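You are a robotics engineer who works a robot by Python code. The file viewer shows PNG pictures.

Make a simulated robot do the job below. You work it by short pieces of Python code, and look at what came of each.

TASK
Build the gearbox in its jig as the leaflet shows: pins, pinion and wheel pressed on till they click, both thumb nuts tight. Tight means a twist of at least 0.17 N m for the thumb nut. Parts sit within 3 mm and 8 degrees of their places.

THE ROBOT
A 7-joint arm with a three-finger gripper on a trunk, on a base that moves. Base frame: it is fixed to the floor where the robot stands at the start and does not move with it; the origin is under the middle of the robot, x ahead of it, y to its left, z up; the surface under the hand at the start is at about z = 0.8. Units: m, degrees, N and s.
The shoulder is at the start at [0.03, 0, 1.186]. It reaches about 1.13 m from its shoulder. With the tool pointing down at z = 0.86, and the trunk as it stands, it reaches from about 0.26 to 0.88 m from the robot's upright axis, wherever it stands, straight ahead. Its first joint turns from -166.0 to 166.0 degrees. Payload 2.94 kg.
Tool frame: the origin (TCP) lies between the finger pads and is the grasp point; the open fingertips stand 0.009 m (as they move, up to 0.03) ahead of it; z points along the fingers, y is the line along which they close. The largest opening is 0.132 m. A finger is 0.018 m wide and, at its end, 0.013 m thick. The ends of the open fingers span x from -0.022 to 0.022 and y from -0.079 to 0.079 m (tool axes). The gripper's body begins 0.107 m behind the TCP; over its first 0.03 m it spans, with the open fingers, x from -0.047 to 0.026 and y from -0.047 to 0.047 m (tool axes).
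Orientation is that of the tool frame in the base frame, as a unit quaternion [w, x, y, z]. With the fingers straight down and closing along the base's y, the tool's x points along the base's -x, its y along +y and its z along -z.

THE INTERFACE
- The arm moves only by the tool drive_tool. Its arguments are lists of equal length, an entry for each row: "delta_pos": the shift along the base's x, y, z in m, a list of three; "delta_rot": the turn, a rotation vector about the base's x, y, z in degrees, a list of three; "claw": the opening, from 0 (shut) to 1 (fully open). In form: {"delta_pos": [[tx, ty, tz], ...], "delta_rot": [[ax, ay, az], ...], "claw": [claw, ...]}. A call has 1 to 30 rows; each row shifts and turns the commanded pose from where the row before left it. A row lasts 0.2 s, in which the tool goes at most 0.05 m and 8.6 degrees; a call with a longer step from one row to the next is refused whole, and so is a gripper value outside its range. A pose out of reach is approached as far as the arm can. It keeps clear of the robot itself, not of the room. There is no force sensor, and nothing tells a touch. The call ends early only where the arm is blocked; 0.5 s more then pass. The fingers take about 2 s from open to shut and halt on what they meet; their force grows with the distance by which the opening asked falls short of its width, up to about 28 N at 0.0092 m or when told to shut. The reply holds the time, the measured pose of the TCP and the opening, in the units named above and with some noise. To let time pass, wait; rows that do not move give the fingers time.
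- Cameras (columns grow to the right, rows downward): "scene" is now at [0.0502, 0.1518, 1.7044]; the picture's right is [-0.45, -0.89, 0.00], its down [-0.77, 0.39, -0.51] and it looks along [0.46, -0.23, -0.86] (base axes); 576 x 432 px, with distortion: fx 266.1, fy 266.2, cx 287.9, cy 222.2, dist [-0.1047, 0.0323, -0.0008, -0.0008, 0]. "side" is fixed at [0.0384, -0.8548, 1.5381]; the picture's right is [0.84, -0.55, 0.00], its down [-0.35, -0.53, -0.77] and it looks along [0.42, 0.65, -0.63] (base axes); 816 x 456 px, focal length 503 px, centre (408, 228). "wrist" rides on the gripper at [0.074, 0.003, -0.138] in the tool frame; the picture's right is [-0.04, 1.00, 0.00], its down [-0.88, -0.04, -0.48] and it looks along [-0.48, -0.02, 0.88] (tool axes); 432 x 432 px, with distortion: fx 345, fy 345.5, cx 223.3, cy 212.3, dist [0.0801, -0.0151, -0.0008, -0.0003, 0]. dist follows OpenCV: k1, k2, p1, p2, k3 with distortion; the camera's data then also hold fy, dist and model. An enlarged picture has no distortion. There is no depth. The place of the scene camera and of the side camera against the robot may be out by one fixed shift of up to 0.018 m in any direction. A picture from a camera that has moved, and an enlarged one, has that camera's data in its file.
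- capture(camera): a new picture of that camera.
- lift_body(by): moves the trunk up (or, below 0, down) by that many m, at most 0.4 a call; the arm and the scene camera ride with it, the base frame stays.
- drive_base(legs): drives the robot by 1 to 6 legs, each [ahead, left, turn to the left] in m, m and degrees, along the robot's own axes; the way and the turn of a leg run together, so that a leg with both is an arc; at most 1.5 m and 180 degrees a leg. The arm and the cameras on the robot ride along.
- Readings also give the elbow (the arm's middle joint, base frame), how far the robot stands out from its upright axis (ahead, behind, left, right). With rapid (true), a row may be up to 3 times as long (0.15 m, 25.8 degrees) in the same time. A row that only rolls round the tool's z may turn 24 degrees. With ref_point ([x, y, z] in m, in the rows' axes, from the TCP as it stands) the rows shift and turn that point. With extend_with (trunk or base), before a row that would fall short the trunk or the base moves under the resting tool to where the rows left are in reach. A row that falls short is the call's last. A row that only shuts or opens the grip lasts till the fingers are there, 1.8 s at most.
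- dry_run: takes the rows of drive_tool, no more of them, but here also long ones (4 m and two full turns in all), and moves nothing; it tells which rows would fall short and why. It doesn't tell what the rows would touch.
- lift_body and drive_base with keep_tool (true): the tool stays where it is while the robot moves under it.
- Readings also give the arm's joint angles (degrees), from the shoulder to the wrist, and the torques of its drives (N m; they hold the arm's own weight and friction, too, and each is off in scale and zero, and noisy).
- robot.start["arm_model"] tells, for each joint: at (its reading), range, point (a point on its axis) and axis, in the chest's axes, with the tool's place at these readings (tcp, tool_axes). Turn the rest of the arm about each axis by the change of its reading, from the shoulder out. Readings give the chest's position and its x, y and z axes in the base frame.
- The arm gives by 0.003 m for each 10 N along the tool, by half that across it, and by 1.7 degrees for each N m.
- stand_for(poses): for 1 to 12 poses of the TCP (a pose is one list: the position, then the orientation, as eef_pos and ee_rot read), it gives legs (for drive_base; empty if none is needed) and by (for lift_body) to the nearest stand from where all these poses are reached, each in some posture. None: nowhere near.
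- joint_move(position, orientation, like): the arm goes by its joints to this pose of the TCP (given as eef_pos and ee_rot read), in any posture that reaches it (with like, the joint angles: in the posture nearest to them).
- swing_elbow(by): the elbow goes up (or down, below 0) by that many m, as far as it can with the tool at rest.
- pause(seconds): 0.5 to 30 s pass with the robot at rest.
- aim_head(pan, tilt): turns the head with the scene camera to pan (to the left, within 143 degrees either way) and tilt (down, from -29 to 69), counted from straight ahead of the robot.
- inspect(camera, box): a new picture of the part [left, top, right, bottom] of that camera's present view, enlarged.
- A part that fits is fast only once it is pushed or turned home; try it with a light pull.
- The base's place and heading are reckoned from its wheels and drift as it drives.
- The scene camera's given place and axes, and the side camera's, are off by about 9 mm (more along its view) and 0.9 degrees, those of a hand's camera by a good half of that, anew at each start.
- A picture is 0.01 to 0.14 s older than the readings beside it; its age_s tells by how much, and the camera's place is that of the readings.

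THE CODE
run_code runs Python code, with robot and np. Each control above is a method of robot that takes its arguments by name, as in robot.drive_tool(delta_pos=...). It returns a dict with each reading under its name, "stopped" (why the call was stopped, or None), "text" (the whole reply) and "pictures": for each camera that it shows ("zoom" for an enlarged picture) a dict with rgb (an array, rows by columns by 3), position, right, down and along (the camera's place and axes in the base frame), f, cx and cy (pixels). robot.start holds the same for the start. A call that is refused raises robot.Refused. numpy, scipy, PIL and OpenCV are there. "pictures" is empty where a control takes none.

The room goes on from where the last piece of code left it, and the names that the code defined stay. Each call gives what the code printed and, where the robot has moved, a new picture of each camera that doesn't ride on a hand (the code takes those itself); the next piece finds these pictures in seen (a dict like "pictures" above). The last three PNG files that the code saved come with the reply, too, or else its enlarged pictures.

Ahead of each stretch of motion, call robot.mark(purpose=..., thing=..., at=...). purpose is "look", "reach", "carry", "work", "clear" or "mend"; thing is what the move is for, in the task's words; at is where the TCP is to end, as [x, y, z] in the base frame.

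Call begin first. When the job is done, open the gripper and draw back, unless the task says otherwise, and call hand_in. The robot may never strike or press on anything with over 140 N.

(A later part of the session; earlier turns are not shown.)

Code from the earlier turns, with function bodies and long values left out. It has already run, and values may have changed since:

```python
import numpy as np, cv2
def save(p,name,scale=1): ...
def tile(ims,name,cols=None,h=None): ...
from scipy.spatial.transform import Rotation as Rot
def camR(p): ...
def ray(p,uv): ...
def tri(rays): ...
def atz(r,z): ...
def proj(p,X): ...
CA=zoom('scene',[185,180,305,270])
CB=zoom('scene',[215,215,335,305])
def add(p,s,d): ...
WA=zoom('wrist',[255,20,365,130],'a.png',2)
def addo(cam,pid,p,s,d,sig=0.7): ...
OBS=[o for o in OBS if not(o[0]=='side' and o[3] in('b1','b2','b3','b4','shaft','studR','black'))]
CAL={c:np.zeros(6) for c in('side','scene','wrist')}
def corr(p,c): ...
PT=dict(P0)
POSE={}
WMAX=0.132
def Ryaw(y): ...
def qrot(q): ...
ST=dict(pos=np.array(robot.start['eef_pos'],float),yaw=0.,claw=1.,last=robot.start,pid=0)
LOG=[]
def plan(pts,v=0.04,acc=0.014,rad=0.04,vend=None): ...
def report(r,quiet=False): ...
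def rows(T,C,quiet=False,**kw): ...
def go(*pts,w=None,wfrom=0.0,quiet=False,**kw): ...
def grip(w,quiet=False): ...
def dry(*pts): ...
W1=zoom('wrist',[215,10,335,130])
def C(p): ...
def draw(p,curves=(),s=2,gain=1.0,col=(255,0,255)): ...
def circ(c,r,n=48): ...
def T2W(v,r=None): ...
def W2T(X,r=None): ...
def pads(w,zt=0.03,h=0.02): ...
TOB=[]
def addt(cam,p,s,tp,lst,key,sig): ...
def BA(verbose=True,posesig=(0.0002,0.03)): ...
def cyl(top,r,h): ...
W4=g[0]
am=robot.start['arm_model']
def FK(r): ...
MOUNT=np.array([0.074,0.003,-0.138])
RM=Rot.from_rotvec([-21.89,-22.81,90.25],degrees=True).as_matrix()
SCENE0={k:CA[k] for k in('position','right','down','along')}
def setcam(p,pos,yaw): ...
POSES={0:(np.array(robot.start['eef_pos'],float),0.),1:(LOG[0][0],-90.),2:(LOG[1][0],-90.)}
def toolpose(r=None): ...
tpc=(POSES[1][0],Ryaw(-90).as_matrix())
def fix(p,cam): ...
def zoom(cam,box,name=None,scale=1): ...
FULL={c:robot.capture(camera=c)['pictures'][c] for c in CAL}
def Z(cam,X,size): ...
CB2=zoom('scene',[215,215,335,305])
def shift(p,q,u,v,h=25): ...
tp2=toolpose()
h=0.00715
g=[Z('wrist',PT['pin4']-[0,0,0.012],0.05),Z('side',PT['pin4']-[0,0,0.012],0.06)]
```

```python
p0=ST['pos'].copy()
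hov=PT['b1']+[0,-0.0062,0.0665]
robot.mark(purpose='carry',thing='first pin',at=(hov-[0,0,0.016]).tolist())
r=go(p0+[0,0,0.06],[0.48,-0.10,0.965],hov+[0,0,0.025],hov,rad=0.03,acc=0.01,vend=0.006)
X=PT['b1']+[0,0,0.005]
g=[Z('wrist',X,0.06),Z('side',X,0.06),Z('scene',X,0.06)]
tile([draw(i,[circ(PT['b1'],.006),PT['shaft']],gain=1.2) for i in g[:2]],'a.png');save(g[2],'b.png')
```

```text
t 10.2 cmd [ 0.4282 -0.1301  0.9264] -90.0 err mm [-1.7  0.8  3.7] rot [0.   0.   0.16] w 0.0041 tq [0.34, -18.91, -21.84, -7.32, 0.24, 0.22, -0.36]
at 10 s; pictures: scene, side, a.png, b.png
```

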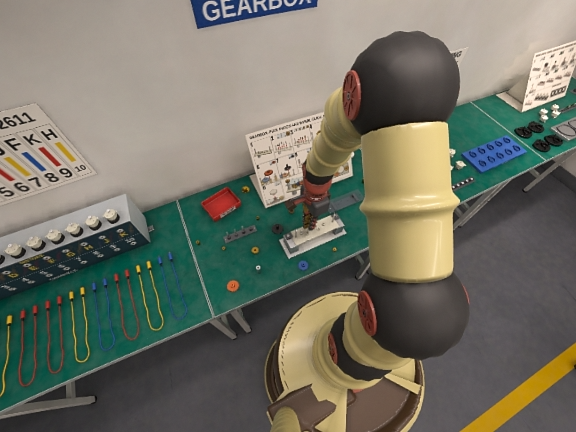

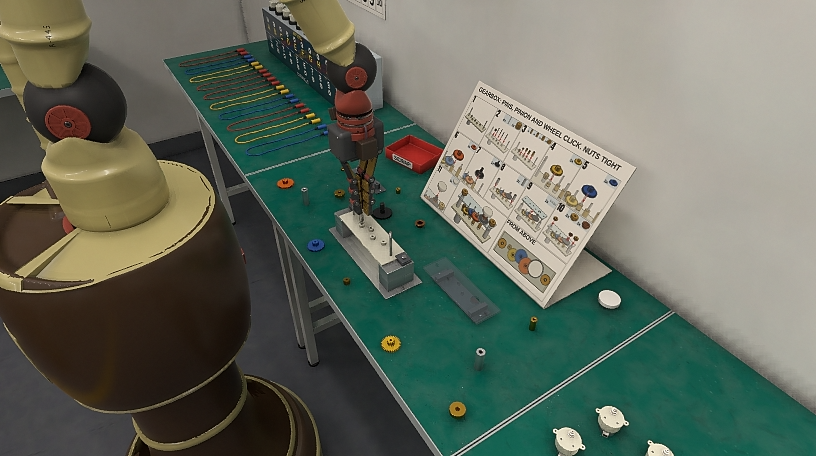

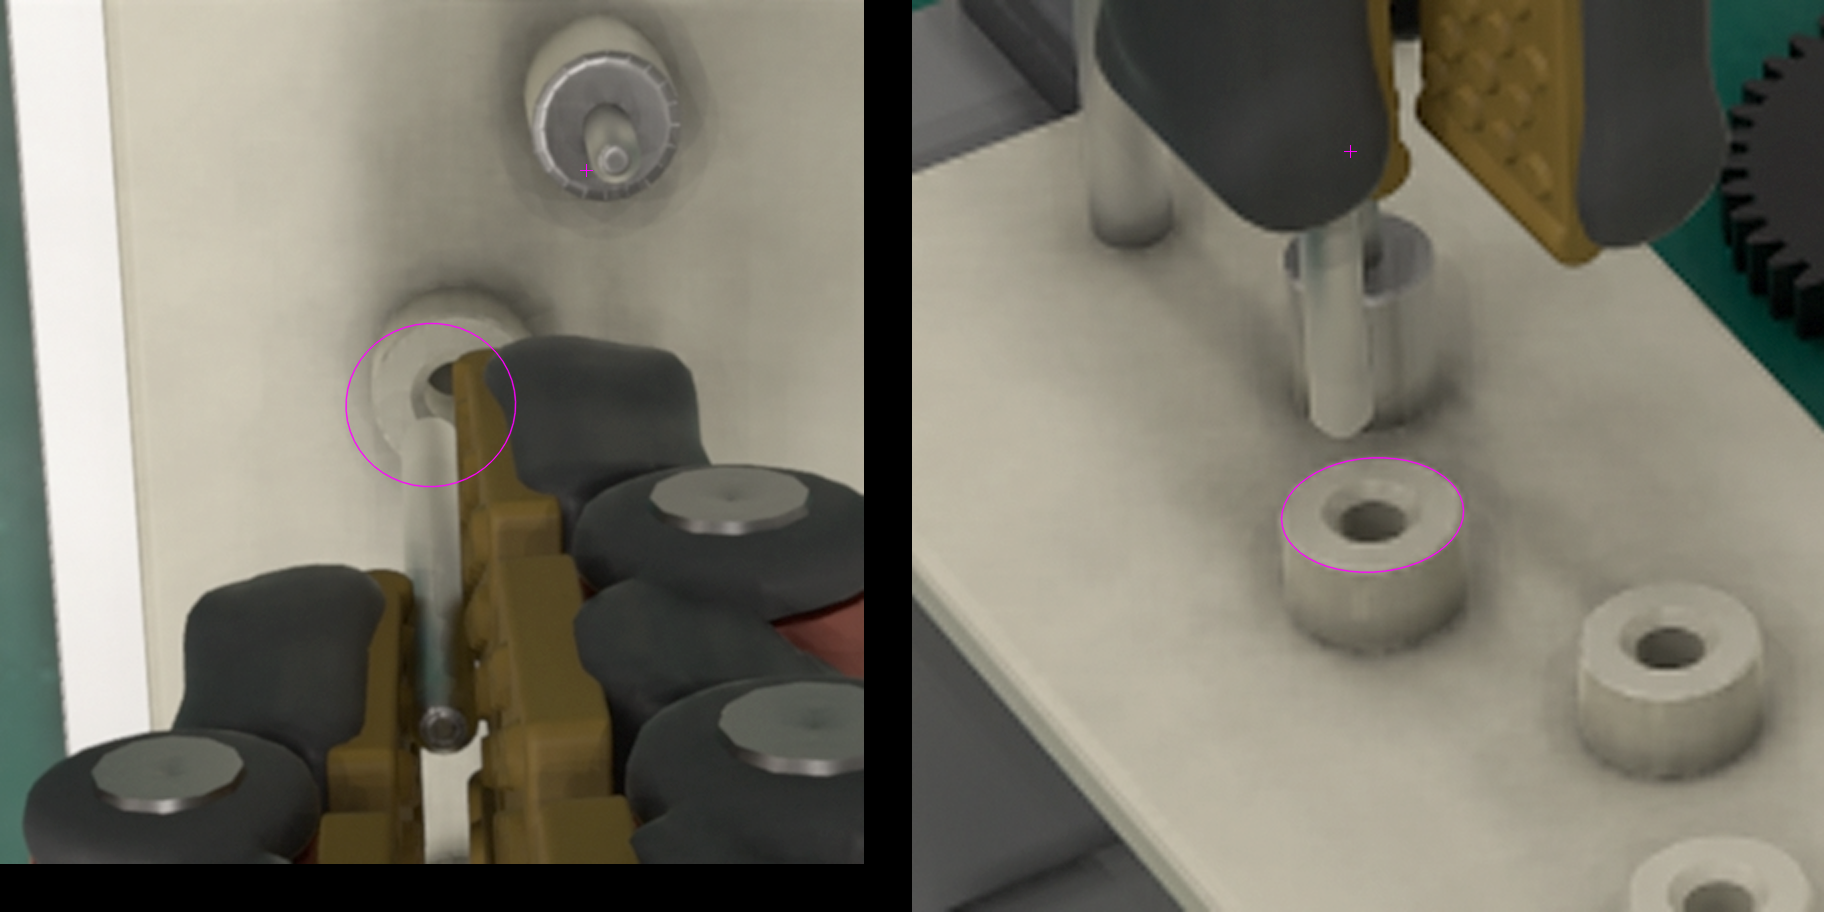

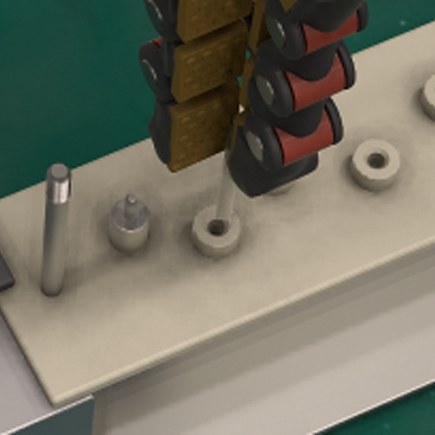

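```python
G=g
a1=Z('wrist',PT['studL'],0.03);a2=Z('wrist',PT['boltL'],0.04);a3=Z('wrist',PT['b1'],0.02);a4=Z('side',PT['b1']+[0,0,.004],0.025)
tile([draw(a1,s=1.5),draw(a2,s=1.5),draw(a3,s=1.5),draw(a4,s=1.5)[:648,:648]],'a.png',cols=2)
```

```text
at 10 s; pictures: a.png
```

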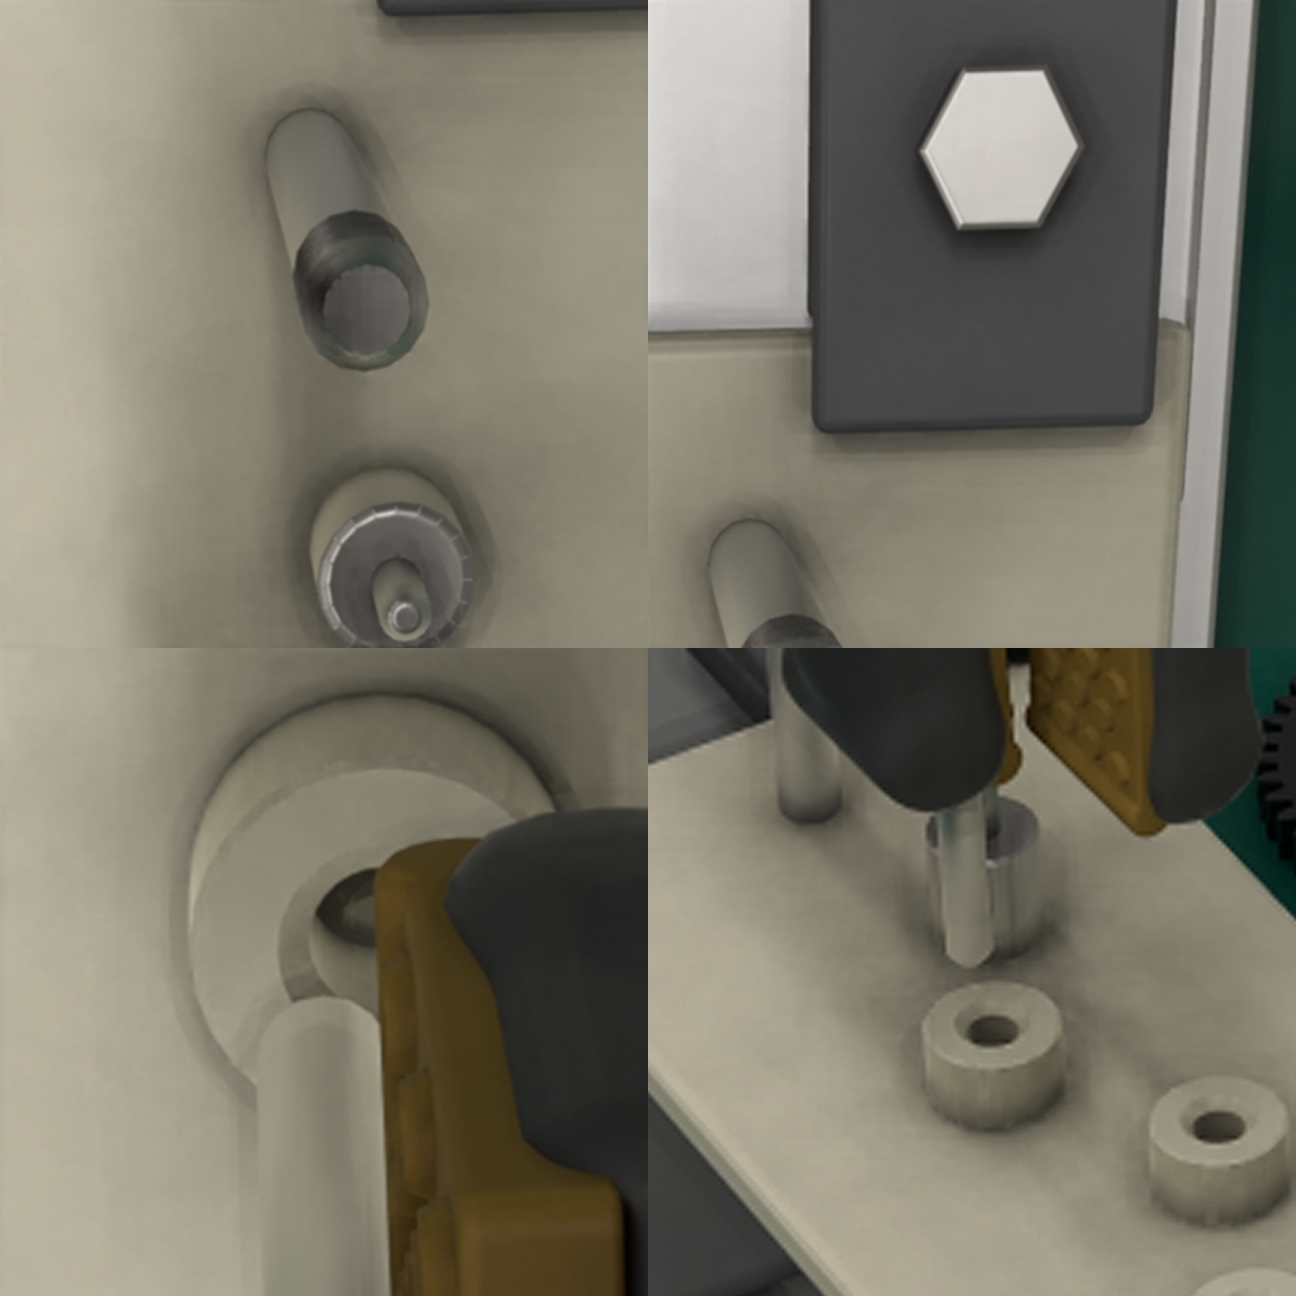

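```python
pid=ST['pid'];POSES[pid]=(ST['pos'].copy(),ST['yaw'])
addo('wrist',pid,a1,1.5,dict(studL=(366,306),shaft=(403,615)),1.5)
addo('wrist',pid,a2,1.5,dict(boltL=(1002-648,148)),1.5)
addo('wrist',pid,a3,1.5,dict(b1=(383,303)),2.5)
addo('wrist',pid,a3,1.5,dict(tip1=(321,381)),4)
addo('side',0,a4,1.5,dict(tip1=(321,312)),1.5)
addt('side',G[1],2,toolpose(),[((-.004,.002,.029),(1416-912,122)),((-.022,.002,.029),(1566-912,266))],None,3)
BA(['b1','b2','b3','b4','shaft','studL','studR','tip1','pin3','pin4'],posesig=(0.0005,0.1));print(POSE)
print('tip-b1',(PT['tip1']-PT['b1'])*1e3,'tip in tool',W2T(PT['tip1'])*1e3)
print([(a['f'],a['rgb'].shape) for a in(a1,a2,a3,a4)])
```

```text
rms 0.3760807472058998 tool rms 2.674142263708335 bad [] {}
side [ 9.0873  8.5446 17.863 ] [-0.0967  0.7076  0.2094] sd [1.62 1.58 2.  ] [0.08 0.08 0.09]
scene [ 1.204   3.9519 -0.5254] [ 0.4136  0.0876 -0.4926] sd [2.67 2.73 1.61] [0.16 0.16 0.09]
wrist [-3.7139 -0.9526  2.592 ] [-0.1658 -0.1505  0.3541] sd [0.4  0.43 0.61] [0.13 0.12 0.11]
pin3 [0.5694 0.0757 0.8445] [0.4 0.4 0.5]
pin4 [0.5687 0.0456 0.8446] [0.3 0.3 0.5]
studL [ 0.4357 -0.0806  0.9117] [0.3 0.3 0.4]
shaft [ 0.44   -0.1049  0.8724] [0.3 0.3 0.4]
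b1 [ 0.4296 -0.1245  0.8591] [0.3 0.4 0.4]
b2 [ 0.4392 -0.1466  0.8591] [0.3 0.4 0.4]
b3 [ 0.4287 -0.1705  0.8591] [0.3 0.4 0.4]
b4 [ 0.4381 -0.197   0.8591] [0.4 0.4 0.4]
studR [ 0.4324 -0.2336  0.9115] [0.4 0.4 0.4]
tip1 [ 0.4277 -0.1242  0.8671] [0.3 0.4 0.4]
{0: array([-0.0001,  0.0008,  0.0003, -0.0025, -0.0013,  0.0016]), 1: array([ 0.    , -0.0002, -0.0003,  0.0007,  0.0001, -0.0004]), 2: array([ 0.0001, -0.0005, -0.    ,  0.001 ,  0.0002, -0.    ]), 4: array([-0.0004,  0.0005,  0.    , -0.0009,  0.0001, -0.001 ])}
tip-b1 [-1.9215  0.2795  7.9525] tip in tool [ 5.8813 -0.5355 59.3912]
[(2075.4, (432, 432, 3)), (1934.7, (432, 432, 3)), (4547.6, (432, 432, 3)), (8046.7, (456, 456, 3))]
at 10 s; pictures: none, as the robot has not moved
```

```python
def Fz(r,r0):
    """rough upward force on the tool from the change of the pitch torques"""
    q=np.radians(np.array(r['joint angles'])-np.array(am['at']));Rr=np.eye(3);t=np.zeros(3);A=[];P=[]
    for qi,pt,ax in zip(q,am['point'],am['axis']):
        pt=np.array(pt);ax=np.array(ax)/np.linalg.norm(ax);A.append(Rr@ax);P.append(Rr@pt+t);Ri=Rot.from_rotvec(ax*qi).as_matrix()
        t=t+Rr@(pt-Ri@pt);Rr=Rr@Ri
    x=Rr@np.array(am['tcp'])+t
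    J=np.array([np.cross(a,x-p) for a,p in zip(A,P)]);d=np.array(r['joint torques'])-np.array(r0['joint torques'])
    w=1/np.array([.4,.7,.7,.6,.15,.15,.1])
    return np.round(np.linalg.lstsq(J*w[:,None],-d*w,rcond=None)[0],1)
r0=ST['last'];p0=ST['pos'].copy();d=PT['b1']-PT['tip1']
robot.mark(purpose='work',thing='first pin',at=(p0+d-[0,0,0.01]).tolist())
r=go(p0+[d[0],d[1],-0.004],p0+d-[0,0,0.005],v=0.004,acc=0.003,rad=0.002)
print(Fz(r,r0))
def view(X,size=0.05,curves=(),gain=1.2,name='a.png',s=1.5,cams=('wrist','side')):
    g=[Z(c,X,size) for c in cams]
    tile([draw(i,curves,s=s,gain=gain) for i in g],name);return g
g=view(PT['b1']+[0,0,0.012],0.06,[circ(PT['b1'],.006)])
```

```text
t 11.5 cmd [ 0.4302 -0.1304  0.9135] -90.0 err mm [-2.   0.5  5.1] rot [-0.    0.16  0.16] w 0.0041 tq [-0.86, -16.99, -19.67, -6.81, 0.17, -0.37, -0.27] 
[-2.5 -0.9  7.1]
at 12 s; pictures: scene, side, a.png
```

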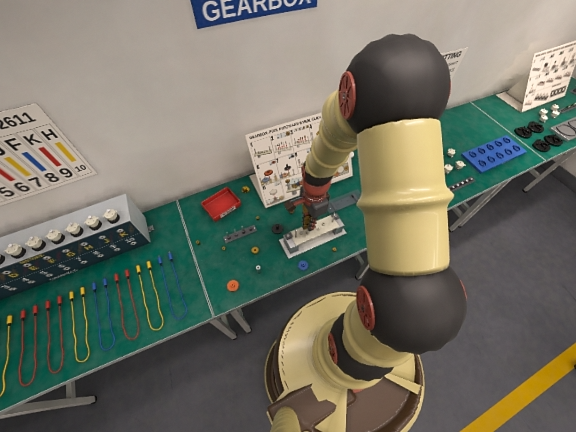

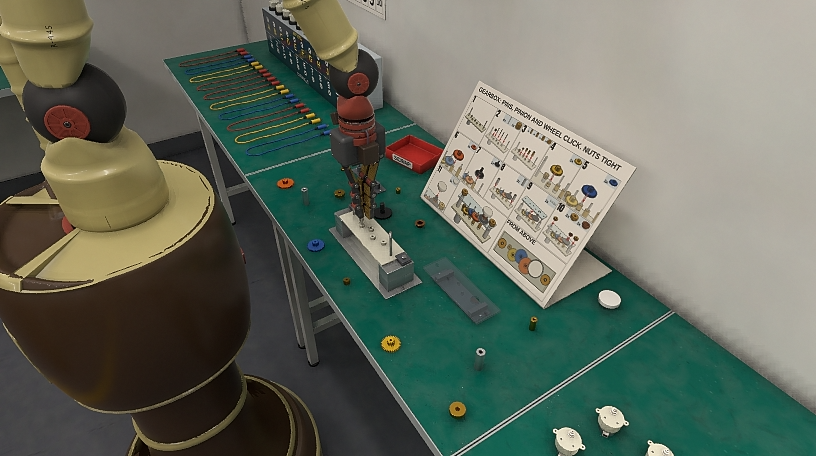

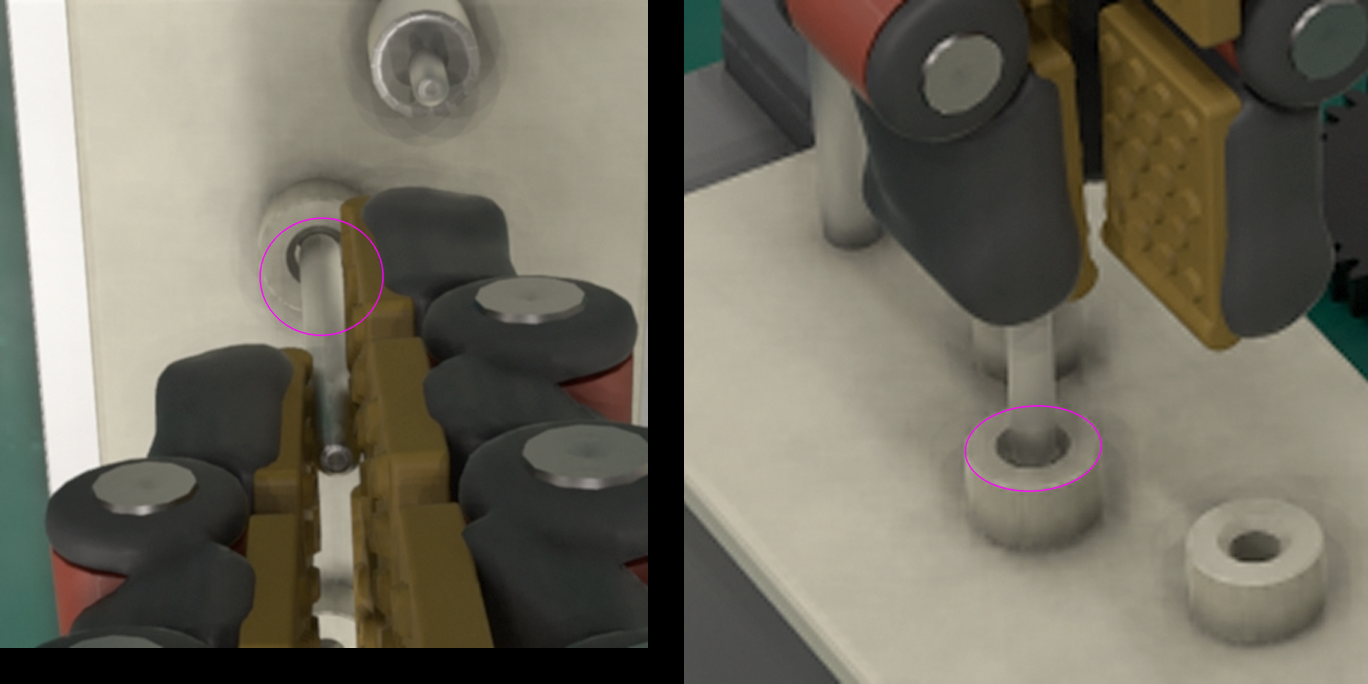

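```python
def track(p,q,X,h=30):
    """shift in px of the patch round world point X from picture p to q (same camera), in mm of height for the side camera"""
    u=proj(C(p),X);cx,cy=int(u[0]),int(u[1])
    A=cv2.cvtColor(p['rgb'],cv2.COLOR_RGB2GRAY).astype(np.float32);B=cv2.cvtColor(q['rgb'],cv2.COLOR_RGB2GRAY).astype(np.float32)
    T=A[cy-h:cy+h,cx-h:cx+h];m=cv2.matchTemplate(B,T,cv2.TM_CCOEFF_NORMED);_,s,_,(x,y)=cv2.minMaxLoc(m)
    sub=lambda a,b,c:0.5*(a-c)/(a-2*b+c)
    x2=x+sub(*m[y,x-1:x+2]);y2=y+sub(*m[y-1:y+2,x])
    v=np.array([x2+h+u[0]-cx,y2+h+u[1]-cy]);o,dd=ray(C(q),v)
    n=np.array(C(q)['along']);n=np.array([n[0],n[1],0]);n=X-o;n[2]=0;n/=np.linalg.norm(n)
    Y=o+dd*((X-o)@n)/(dd@n);return np.round((Y-X)*1e3,2),round(s,2)
def knuckle(w=None):
    w=ST['last']['gripper_width'] if w is None else w
    return T2W([-0.012,-w/2-0.009,0.0025])
def sref():
    K=knuckle();ST['ref']=(Z('side',K,0.08),K,ST['pos'].copy())
def sdel():
    p,K,c=ST['ref'];q=Z('side',K,0.08);t,s=track(p,q,K,25);print('  hand moved',t,s,'cmd moved',np.round((ST['pos']-c)*1e3,1));return t
sref()
r=go(ST['pos']-[0,0,0.006],v=0.002,acc=0.002);print(Fz(r,r0));sdel()
g=view(PT['b1']+[0,0,0.012],0.06,[circ(PT['b1'],.006),ST['ref'][1]])
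```

```text
t 12.5 cmd [ 0.4302 -0.1304  0.9075] -90.0 err mm [-0.6 -0.5  7.4] rot [0.08 0.24 0.16] w 0.0041 tq [-0.5, -15.73, -19.23, -6.62, 0.35, -0.81, -0.35] 
[-3.9 -0.5 11. ]
  hand moved [ 0.07 -0.04 -5.06] 0.99 cmd moved [ 0.  0. -6.]
at 13 s; pictures: scene, side, a.png
```

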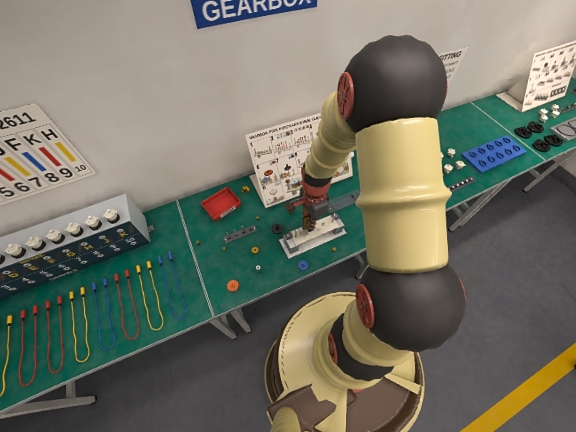

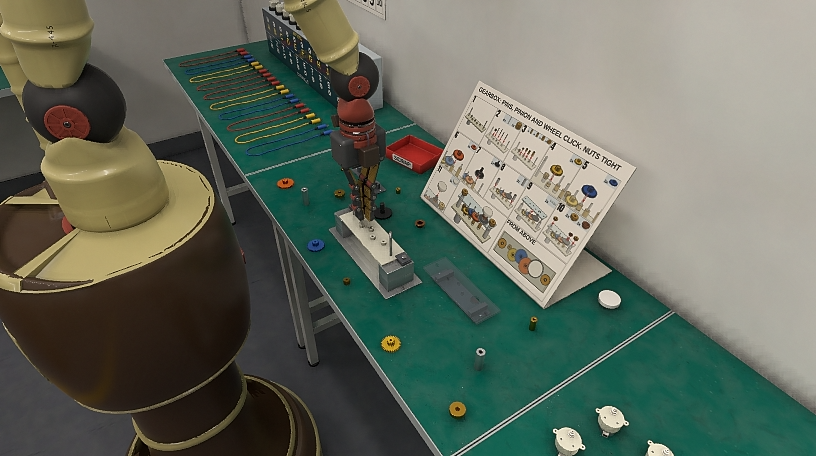

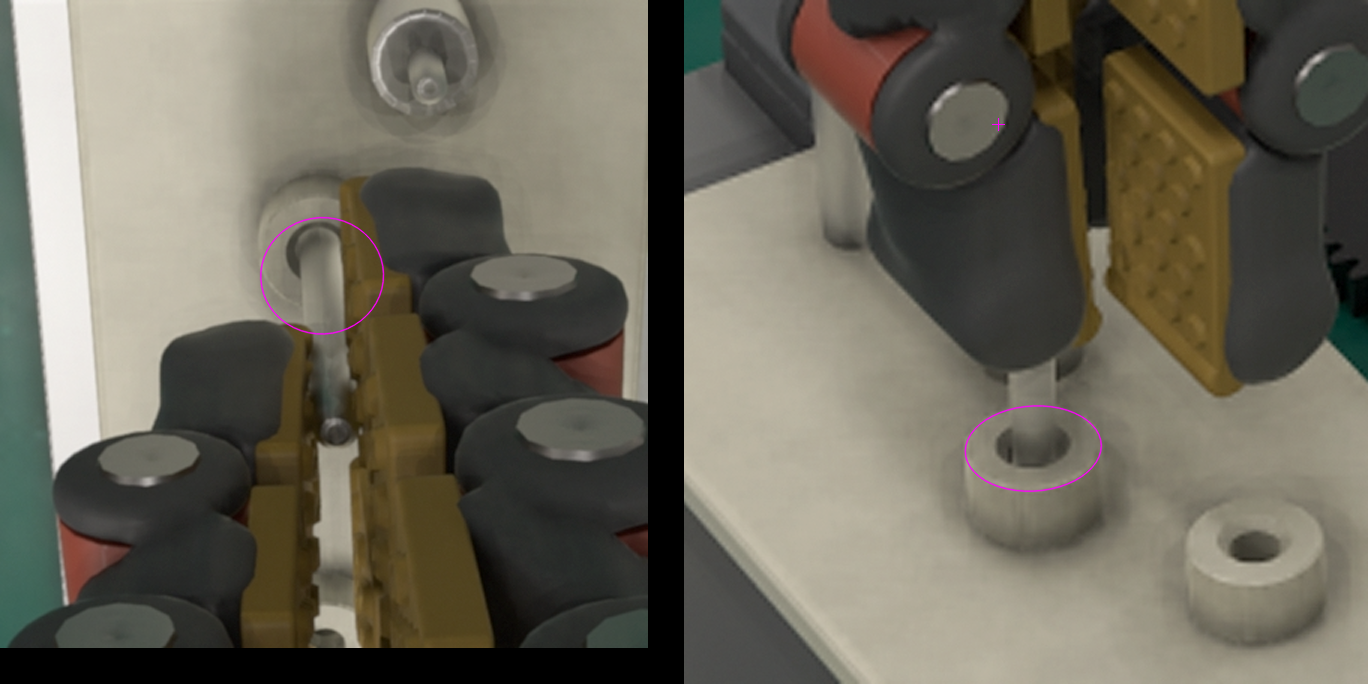

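```python
r=go(ST['pos']-[0,0,0.005],v=0.002,acc=0.002);print(Fz(r,r0));sdel()
g=view(PT['b1']+[0,0,0.012],0.06,[circ(PT['b1'],.006)])
```

```text
t 13.5 cmd [ 0.4302 -0.1304  0.9025] -90.0 err mm [-1.3  1.   8.6] rot [0.08 0.24 0.16] w 0.0041 tq [-0.32, -14.87, -18.01, -6.03, 0.29, -0.87, -0.34] 
[-3.9  0.  13.8]
  hand moved [-0.05  0.03 -8.21] 0.99 cmd moved [  0.   0. -11.]
at 13 s; pictures: scene, side, a.png
```

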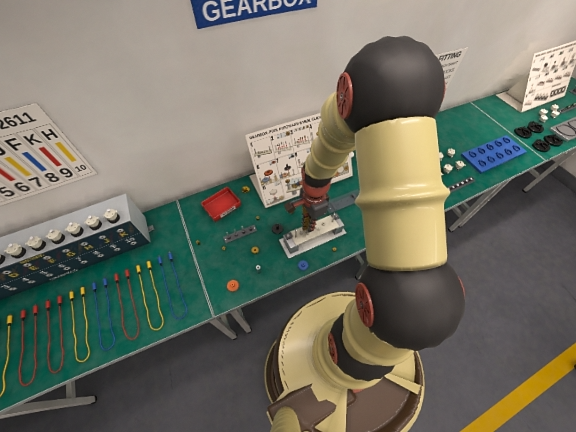

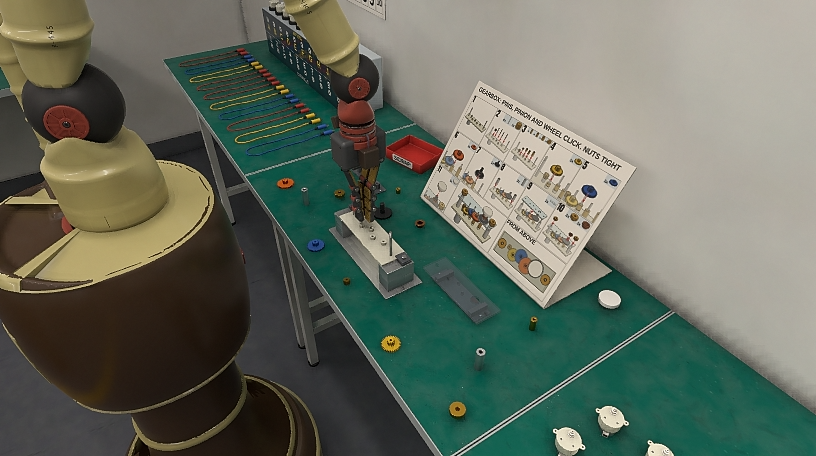

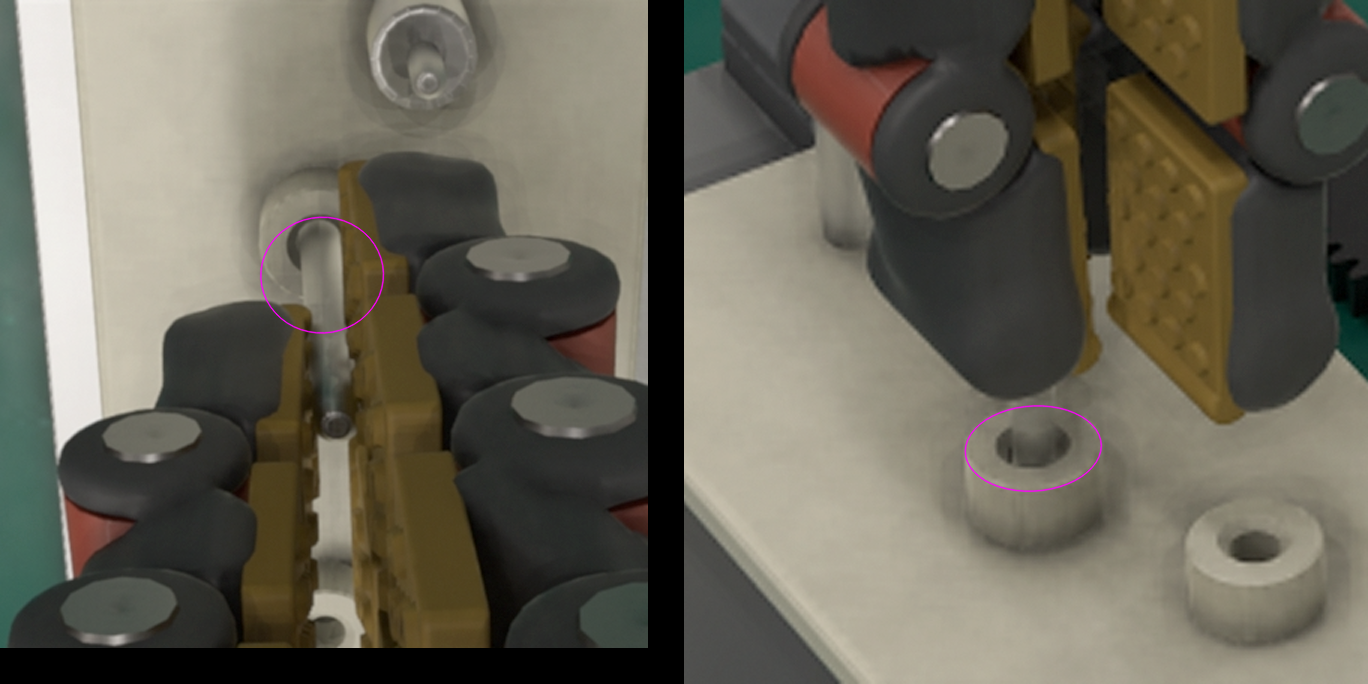

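```python
gA=g
r=go(ST['pos']+[0,0,0.007],v=0.003,acc=0.003);print(Fz(r,r0));sdel()
g=view(PT['b1']+[0,0,0.012],0.06,[circ(PT['b1'],.006)])
```

```text
t 14.4 cmd [ 0.4302 -0.1304  0.9095] -90.0 err mm [-1.8  1.1  1.7] rot [-0.    0.16  0.16] w 0.0041 tq [-0.43, -21.18, -23.48, -7.22, 0.37, 0.09, -0.48] 
[-0.6 -1.5 -3.9]
  hand moved [-0.21  0.11 -8.48] 0.99 cmd moved [ 0.  0. -4.]
at 14 s; pictures: scene, side, a.png
```

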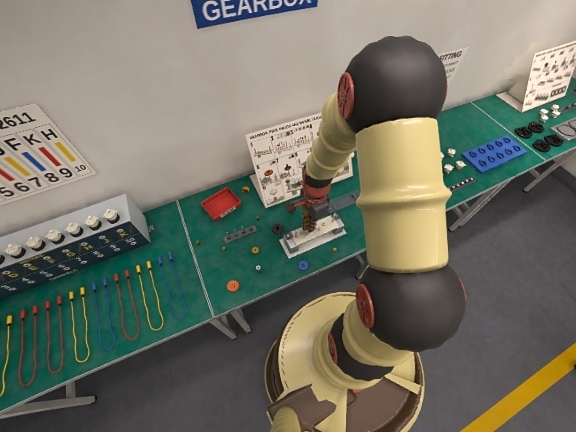

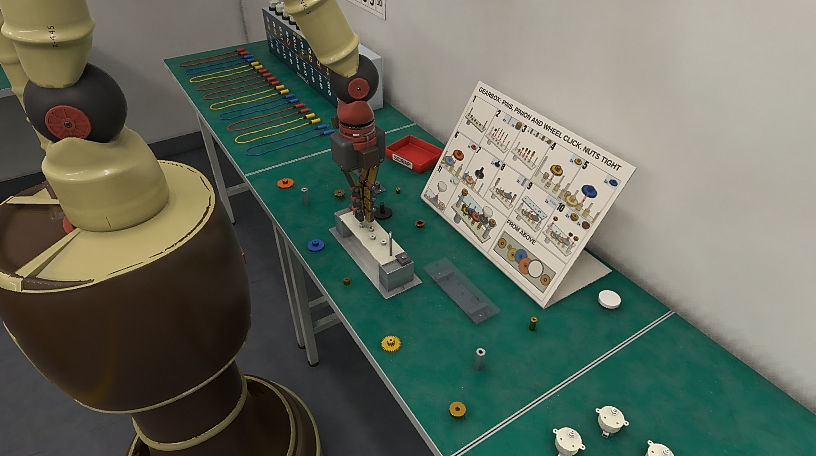

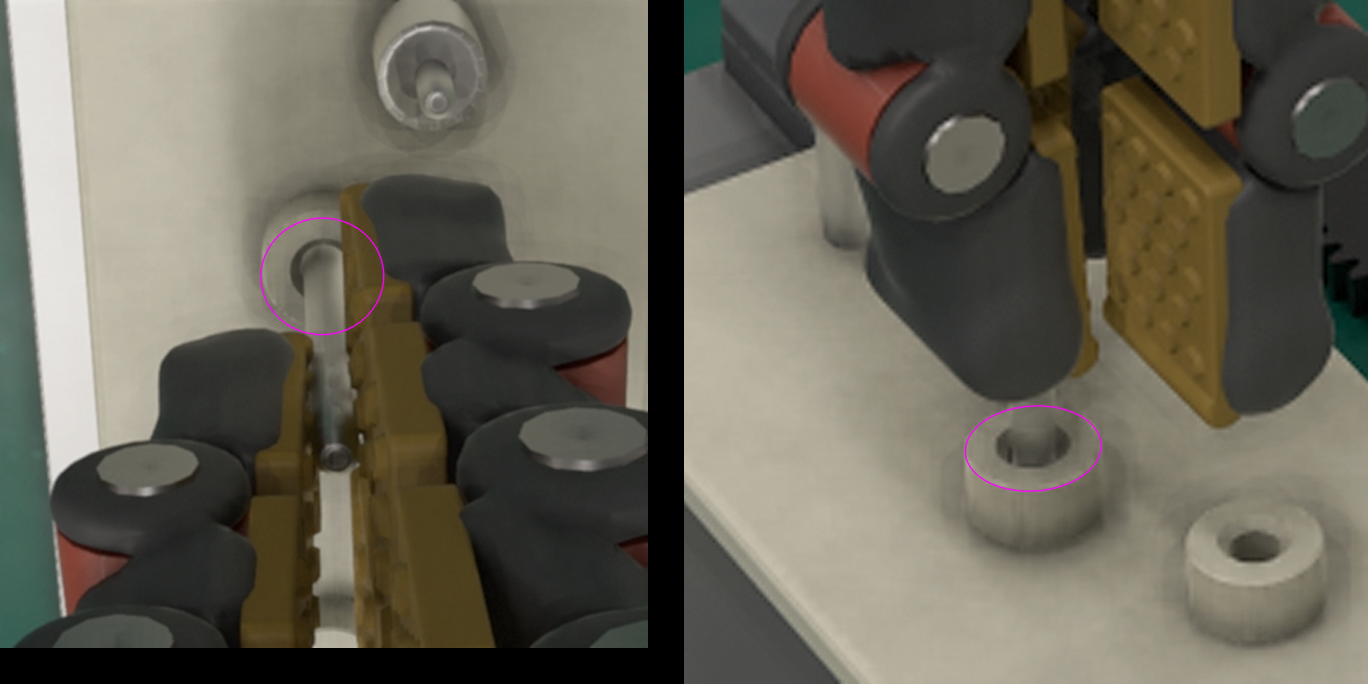

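```python
def release(w,n=3):
    return rows([np.r_[ST['pos'],ST['yaw']]],[w/WMAX],True)
def to_pin(k,name):
    t=PT[k]+[-0.0003,-0.0066,0.0126];p0=ST['pos'].copy()
    robot.mark(purpose='reach',thing=name,at=t.tolist())
    return go([p0[0],p0[1],0.975],[t[0],t[1],0.93],t,rad=0.03,acc=0.012,vend=0.006)
robot.mark(purpose='clear',thing='first pin',at=[0.43,-0.13,0.96])
release(0.014)
to_pin('pin3','second pin')
g=[Z('wrist',PT['pin3']-[0,0,0.012],0.05),Z('side',PT['b1']+[0,0,0.02],0.07)]
tile([draw(i,[PT['pin3'],PT['b1']+[0,0,.039],circ(PT['b1'],.006)],s=1.5,gain=1.3) for i in g],'a.png')
```

```text
t 19.9 cmd [0.5691 0.0691 0.8571] -90.0 err mm [-0.5  2.2  3.2] rot [-0.08  0.24  0.16] w 0.0138 tq [0.08, -26.75, -25.02, -7.89, 0.21, 0.15, -0.36]
at 20 s; pictures: scene, side, a.png
```

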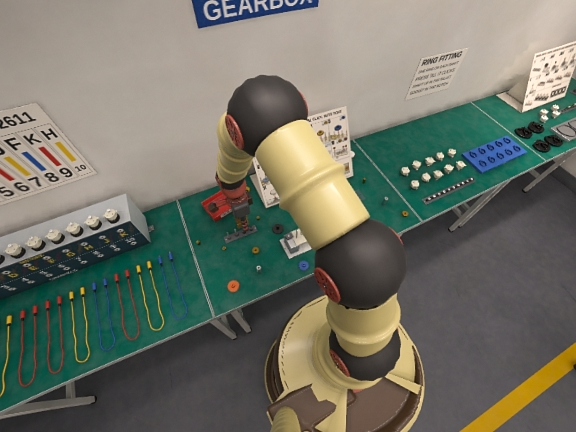

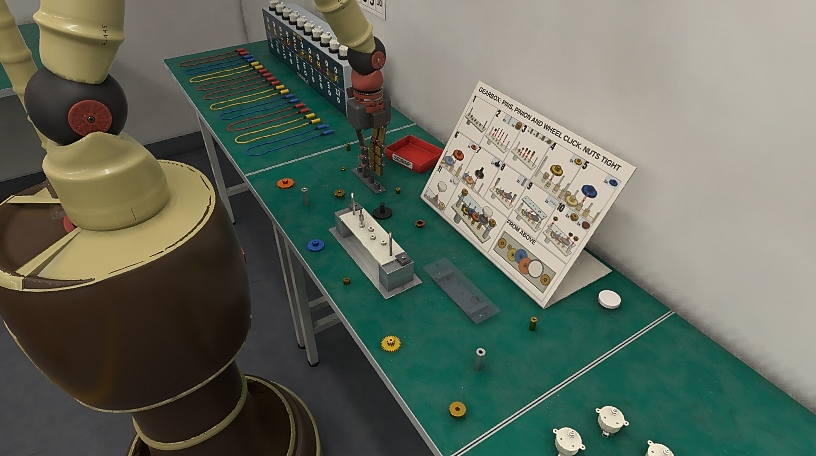

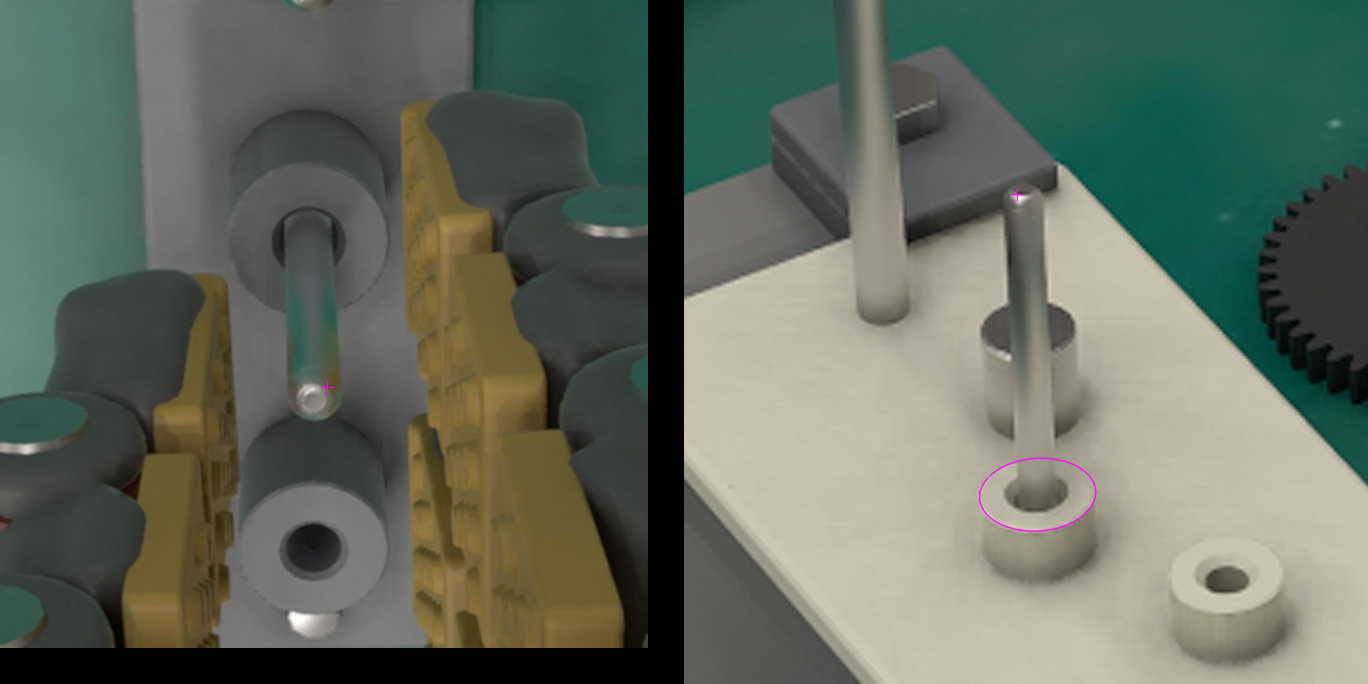

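```python
def px(p,s,uv): return ray(C(p),(np.array(uv,float)+.5)/s)
def wz(p,s,uv,z): return atz(px(p,s,uv),z)
X=wz(g[0],1.5,(313,399),PT['pin3'][2]);print(W2T(X)*1e3)
addo('wrist',ST['pid'],g[0],1.5,dict(pin3=(313,399)),1.5)
def close_at(d):
    t=np.r_[ST['pos']+d,ST['yaw']]
    return rows([t,t,t],[ST['claw'],0,0])
def carry_pin(b,name,zc=0.975):
    p0=ST['pos'].copy();hov=PT[b]+[0.0005,-0.0059,0.0655]
    robot.mark(purpose='carry',thing=name,at=(hov-[0,0,0.014]).tolist())
    return go(p0+[0,0,0.06],[0.49,hov[1]+0.03,zc-0.01],hov+[0,0,0.035],hov,rad=0.03,acc=0.01,vend=0.006)
close_at(np.array([-0.0008,-0.001,0]))
r0=carry_pin('b3','second pin')
g=view(PT['b3']+[0,0,0.004],0.03,[circ(PT['b3'],.006)],s=2)
```

```text
[ 5.6776 -0.7669 12.6   ]
t 21.4 cmd [0.5683 0.0681 0.8571] -90.0 err mm [-0.1  1.1  4.7] rot [-0.16 -0.    0.16] w 0.0039 tq [0.14, -27.24, -24.7, -7.9, 0.14, 0.17, -0.34] 
t 25.3 cmd [ 0.4292 -0.1764  0.9246] -90.0 err mm [-0.9  2.1  2.3] rot [-0.    0.16  0.16] w 0.0039 tq [-0.31, -19.54, -22.18, -7.45, 0.07, 0.07, -0.29]
at 25 s; pictures: scene, side, a.png
```

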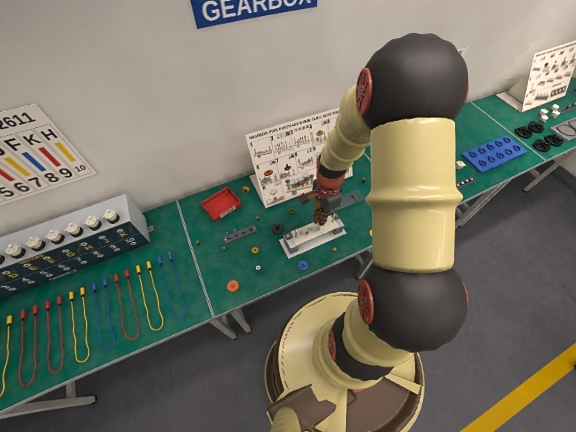

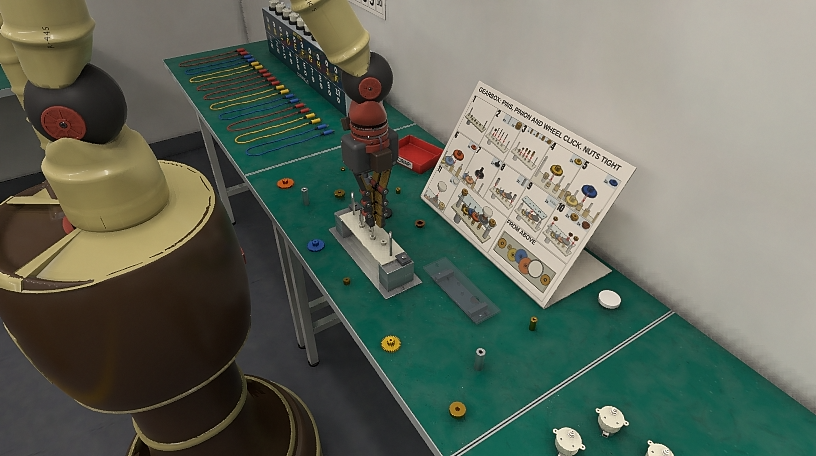

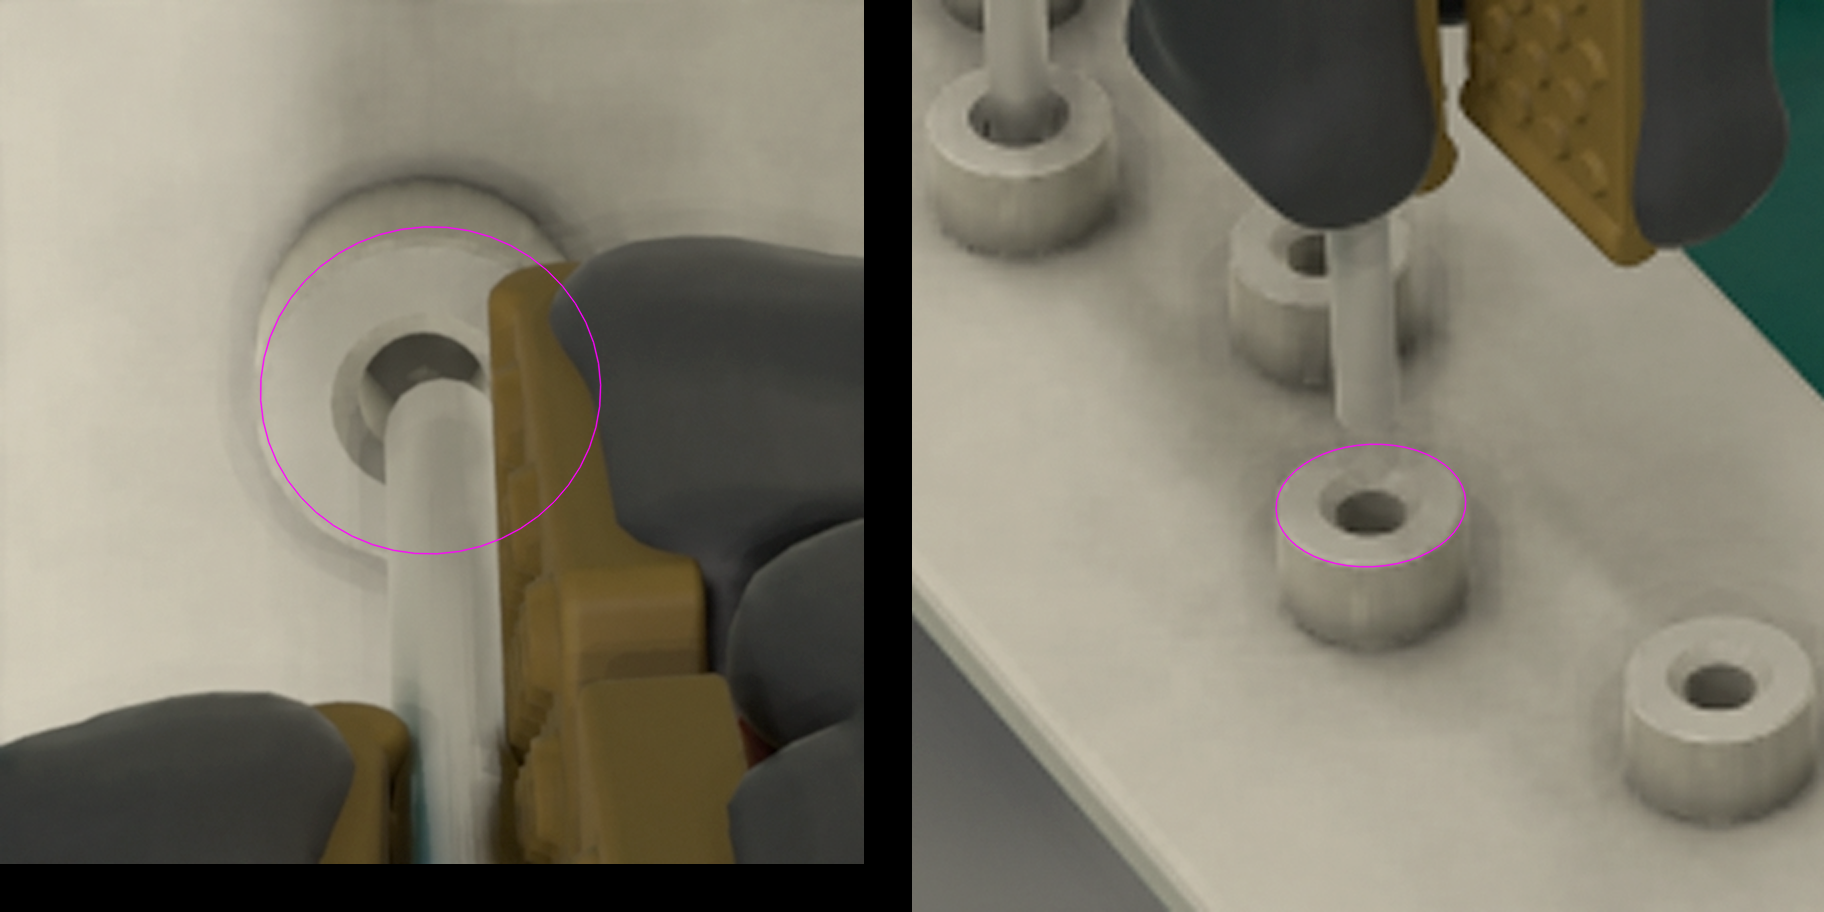

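```python
def tri2(g,s,w,sd):
    W=g[0]['rgb'].shape[1];Wt=max(i['rgb'].shape[1] for i in g)*s
    return tri([px(g[0],s,w),px(g[1],s,(sd[0]-Wt,sd[1]))])
def rel(g,s,wp,sp,wt,st):
    A,ea=tri2(g,s,wp,sp);B,eb=tri2(g,s,wt,st);print('part',A,'target',B,'target-part mm',(B-A)*1e3,'gaps',np.round(ea[0]*2e3,2),np.round(eb[0]*2e3,2));return B-A
def press_pin(d,name,b,push=0.0135,back=0.0072):
    r0=ST['last'];p0=ST['pos'].copy();sref()
    robot.mark(purpose='work',thing=name,at=(p0+d-[0,0,0.008]).tolist())
    r=go(p0+[d[0],d[1],d[2]*0.6],p0+d-[0,0,push],v=0.003,acc=0.003,rad=0.002);print(Fz(r,r0));sdel()
    g1=Z('wrist',PT[b]+[0,0,.012],0.05)
    r=go(ST['pos']+[0,0,back],v=0.003,acc=0.003);print(Fz(r,r0));sdel()
    g2=Z('wrist',PT[b]+[0,0,.012],0.05);g3=Z('side',PT[b]+[0,0,.012],0.06)
    tile([g1,g2,g3],'a.png',h=560)
d=rel(g,2,(441,406),(1367,428),(424,402),(1371,505))
addo('wrist',ST['pid'],g[0],2,dict(b3=(424,402)),2)
assert np.abs(d[:2]).max()<0.003
press_pin(d,'second pin','b3')
```

```text
part [ 0.4292 -0.1693  0.8643] target [ 0.4285 -0.1707  0.8594] target-part mm [-0.6854 -1.4744 -4.9885] gaps 0.34 0.11
t 27.4 cmd [ 0.4285 -0.1778  0.9061] -90.0 err mm [0.  1.6 8.7] rot [-0.    0.32  0.16] w 0.0039 tq [-0.75, -16.83, -18.54, -6.34, 0.21, -0.98, -0.28] 
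[-3.6  0.4 11.2]
  hand moved [  1.05  -0.58 -14.78] 0.98 cmd moved [ -0.7  -1.5 -18.5]
t 28.4 cmd [ 0.4285 -0.1778  0.9133] -90.0 err mm [-0.3  1.1  1.7] rot [-0.16  0.32  0.16] w 0.0039 tq [0.37, -22.76, -25.61, -8.42, 0.29, 0.2, -0.36] 
[ 0.7  0.1 -8.1]
  hand moved [  0.49  -0.27 -14.47] 0.98 cmd moved [ -0.7  -1.5 -11.3]
at 28 s; pictures: scene, side, a.png
```

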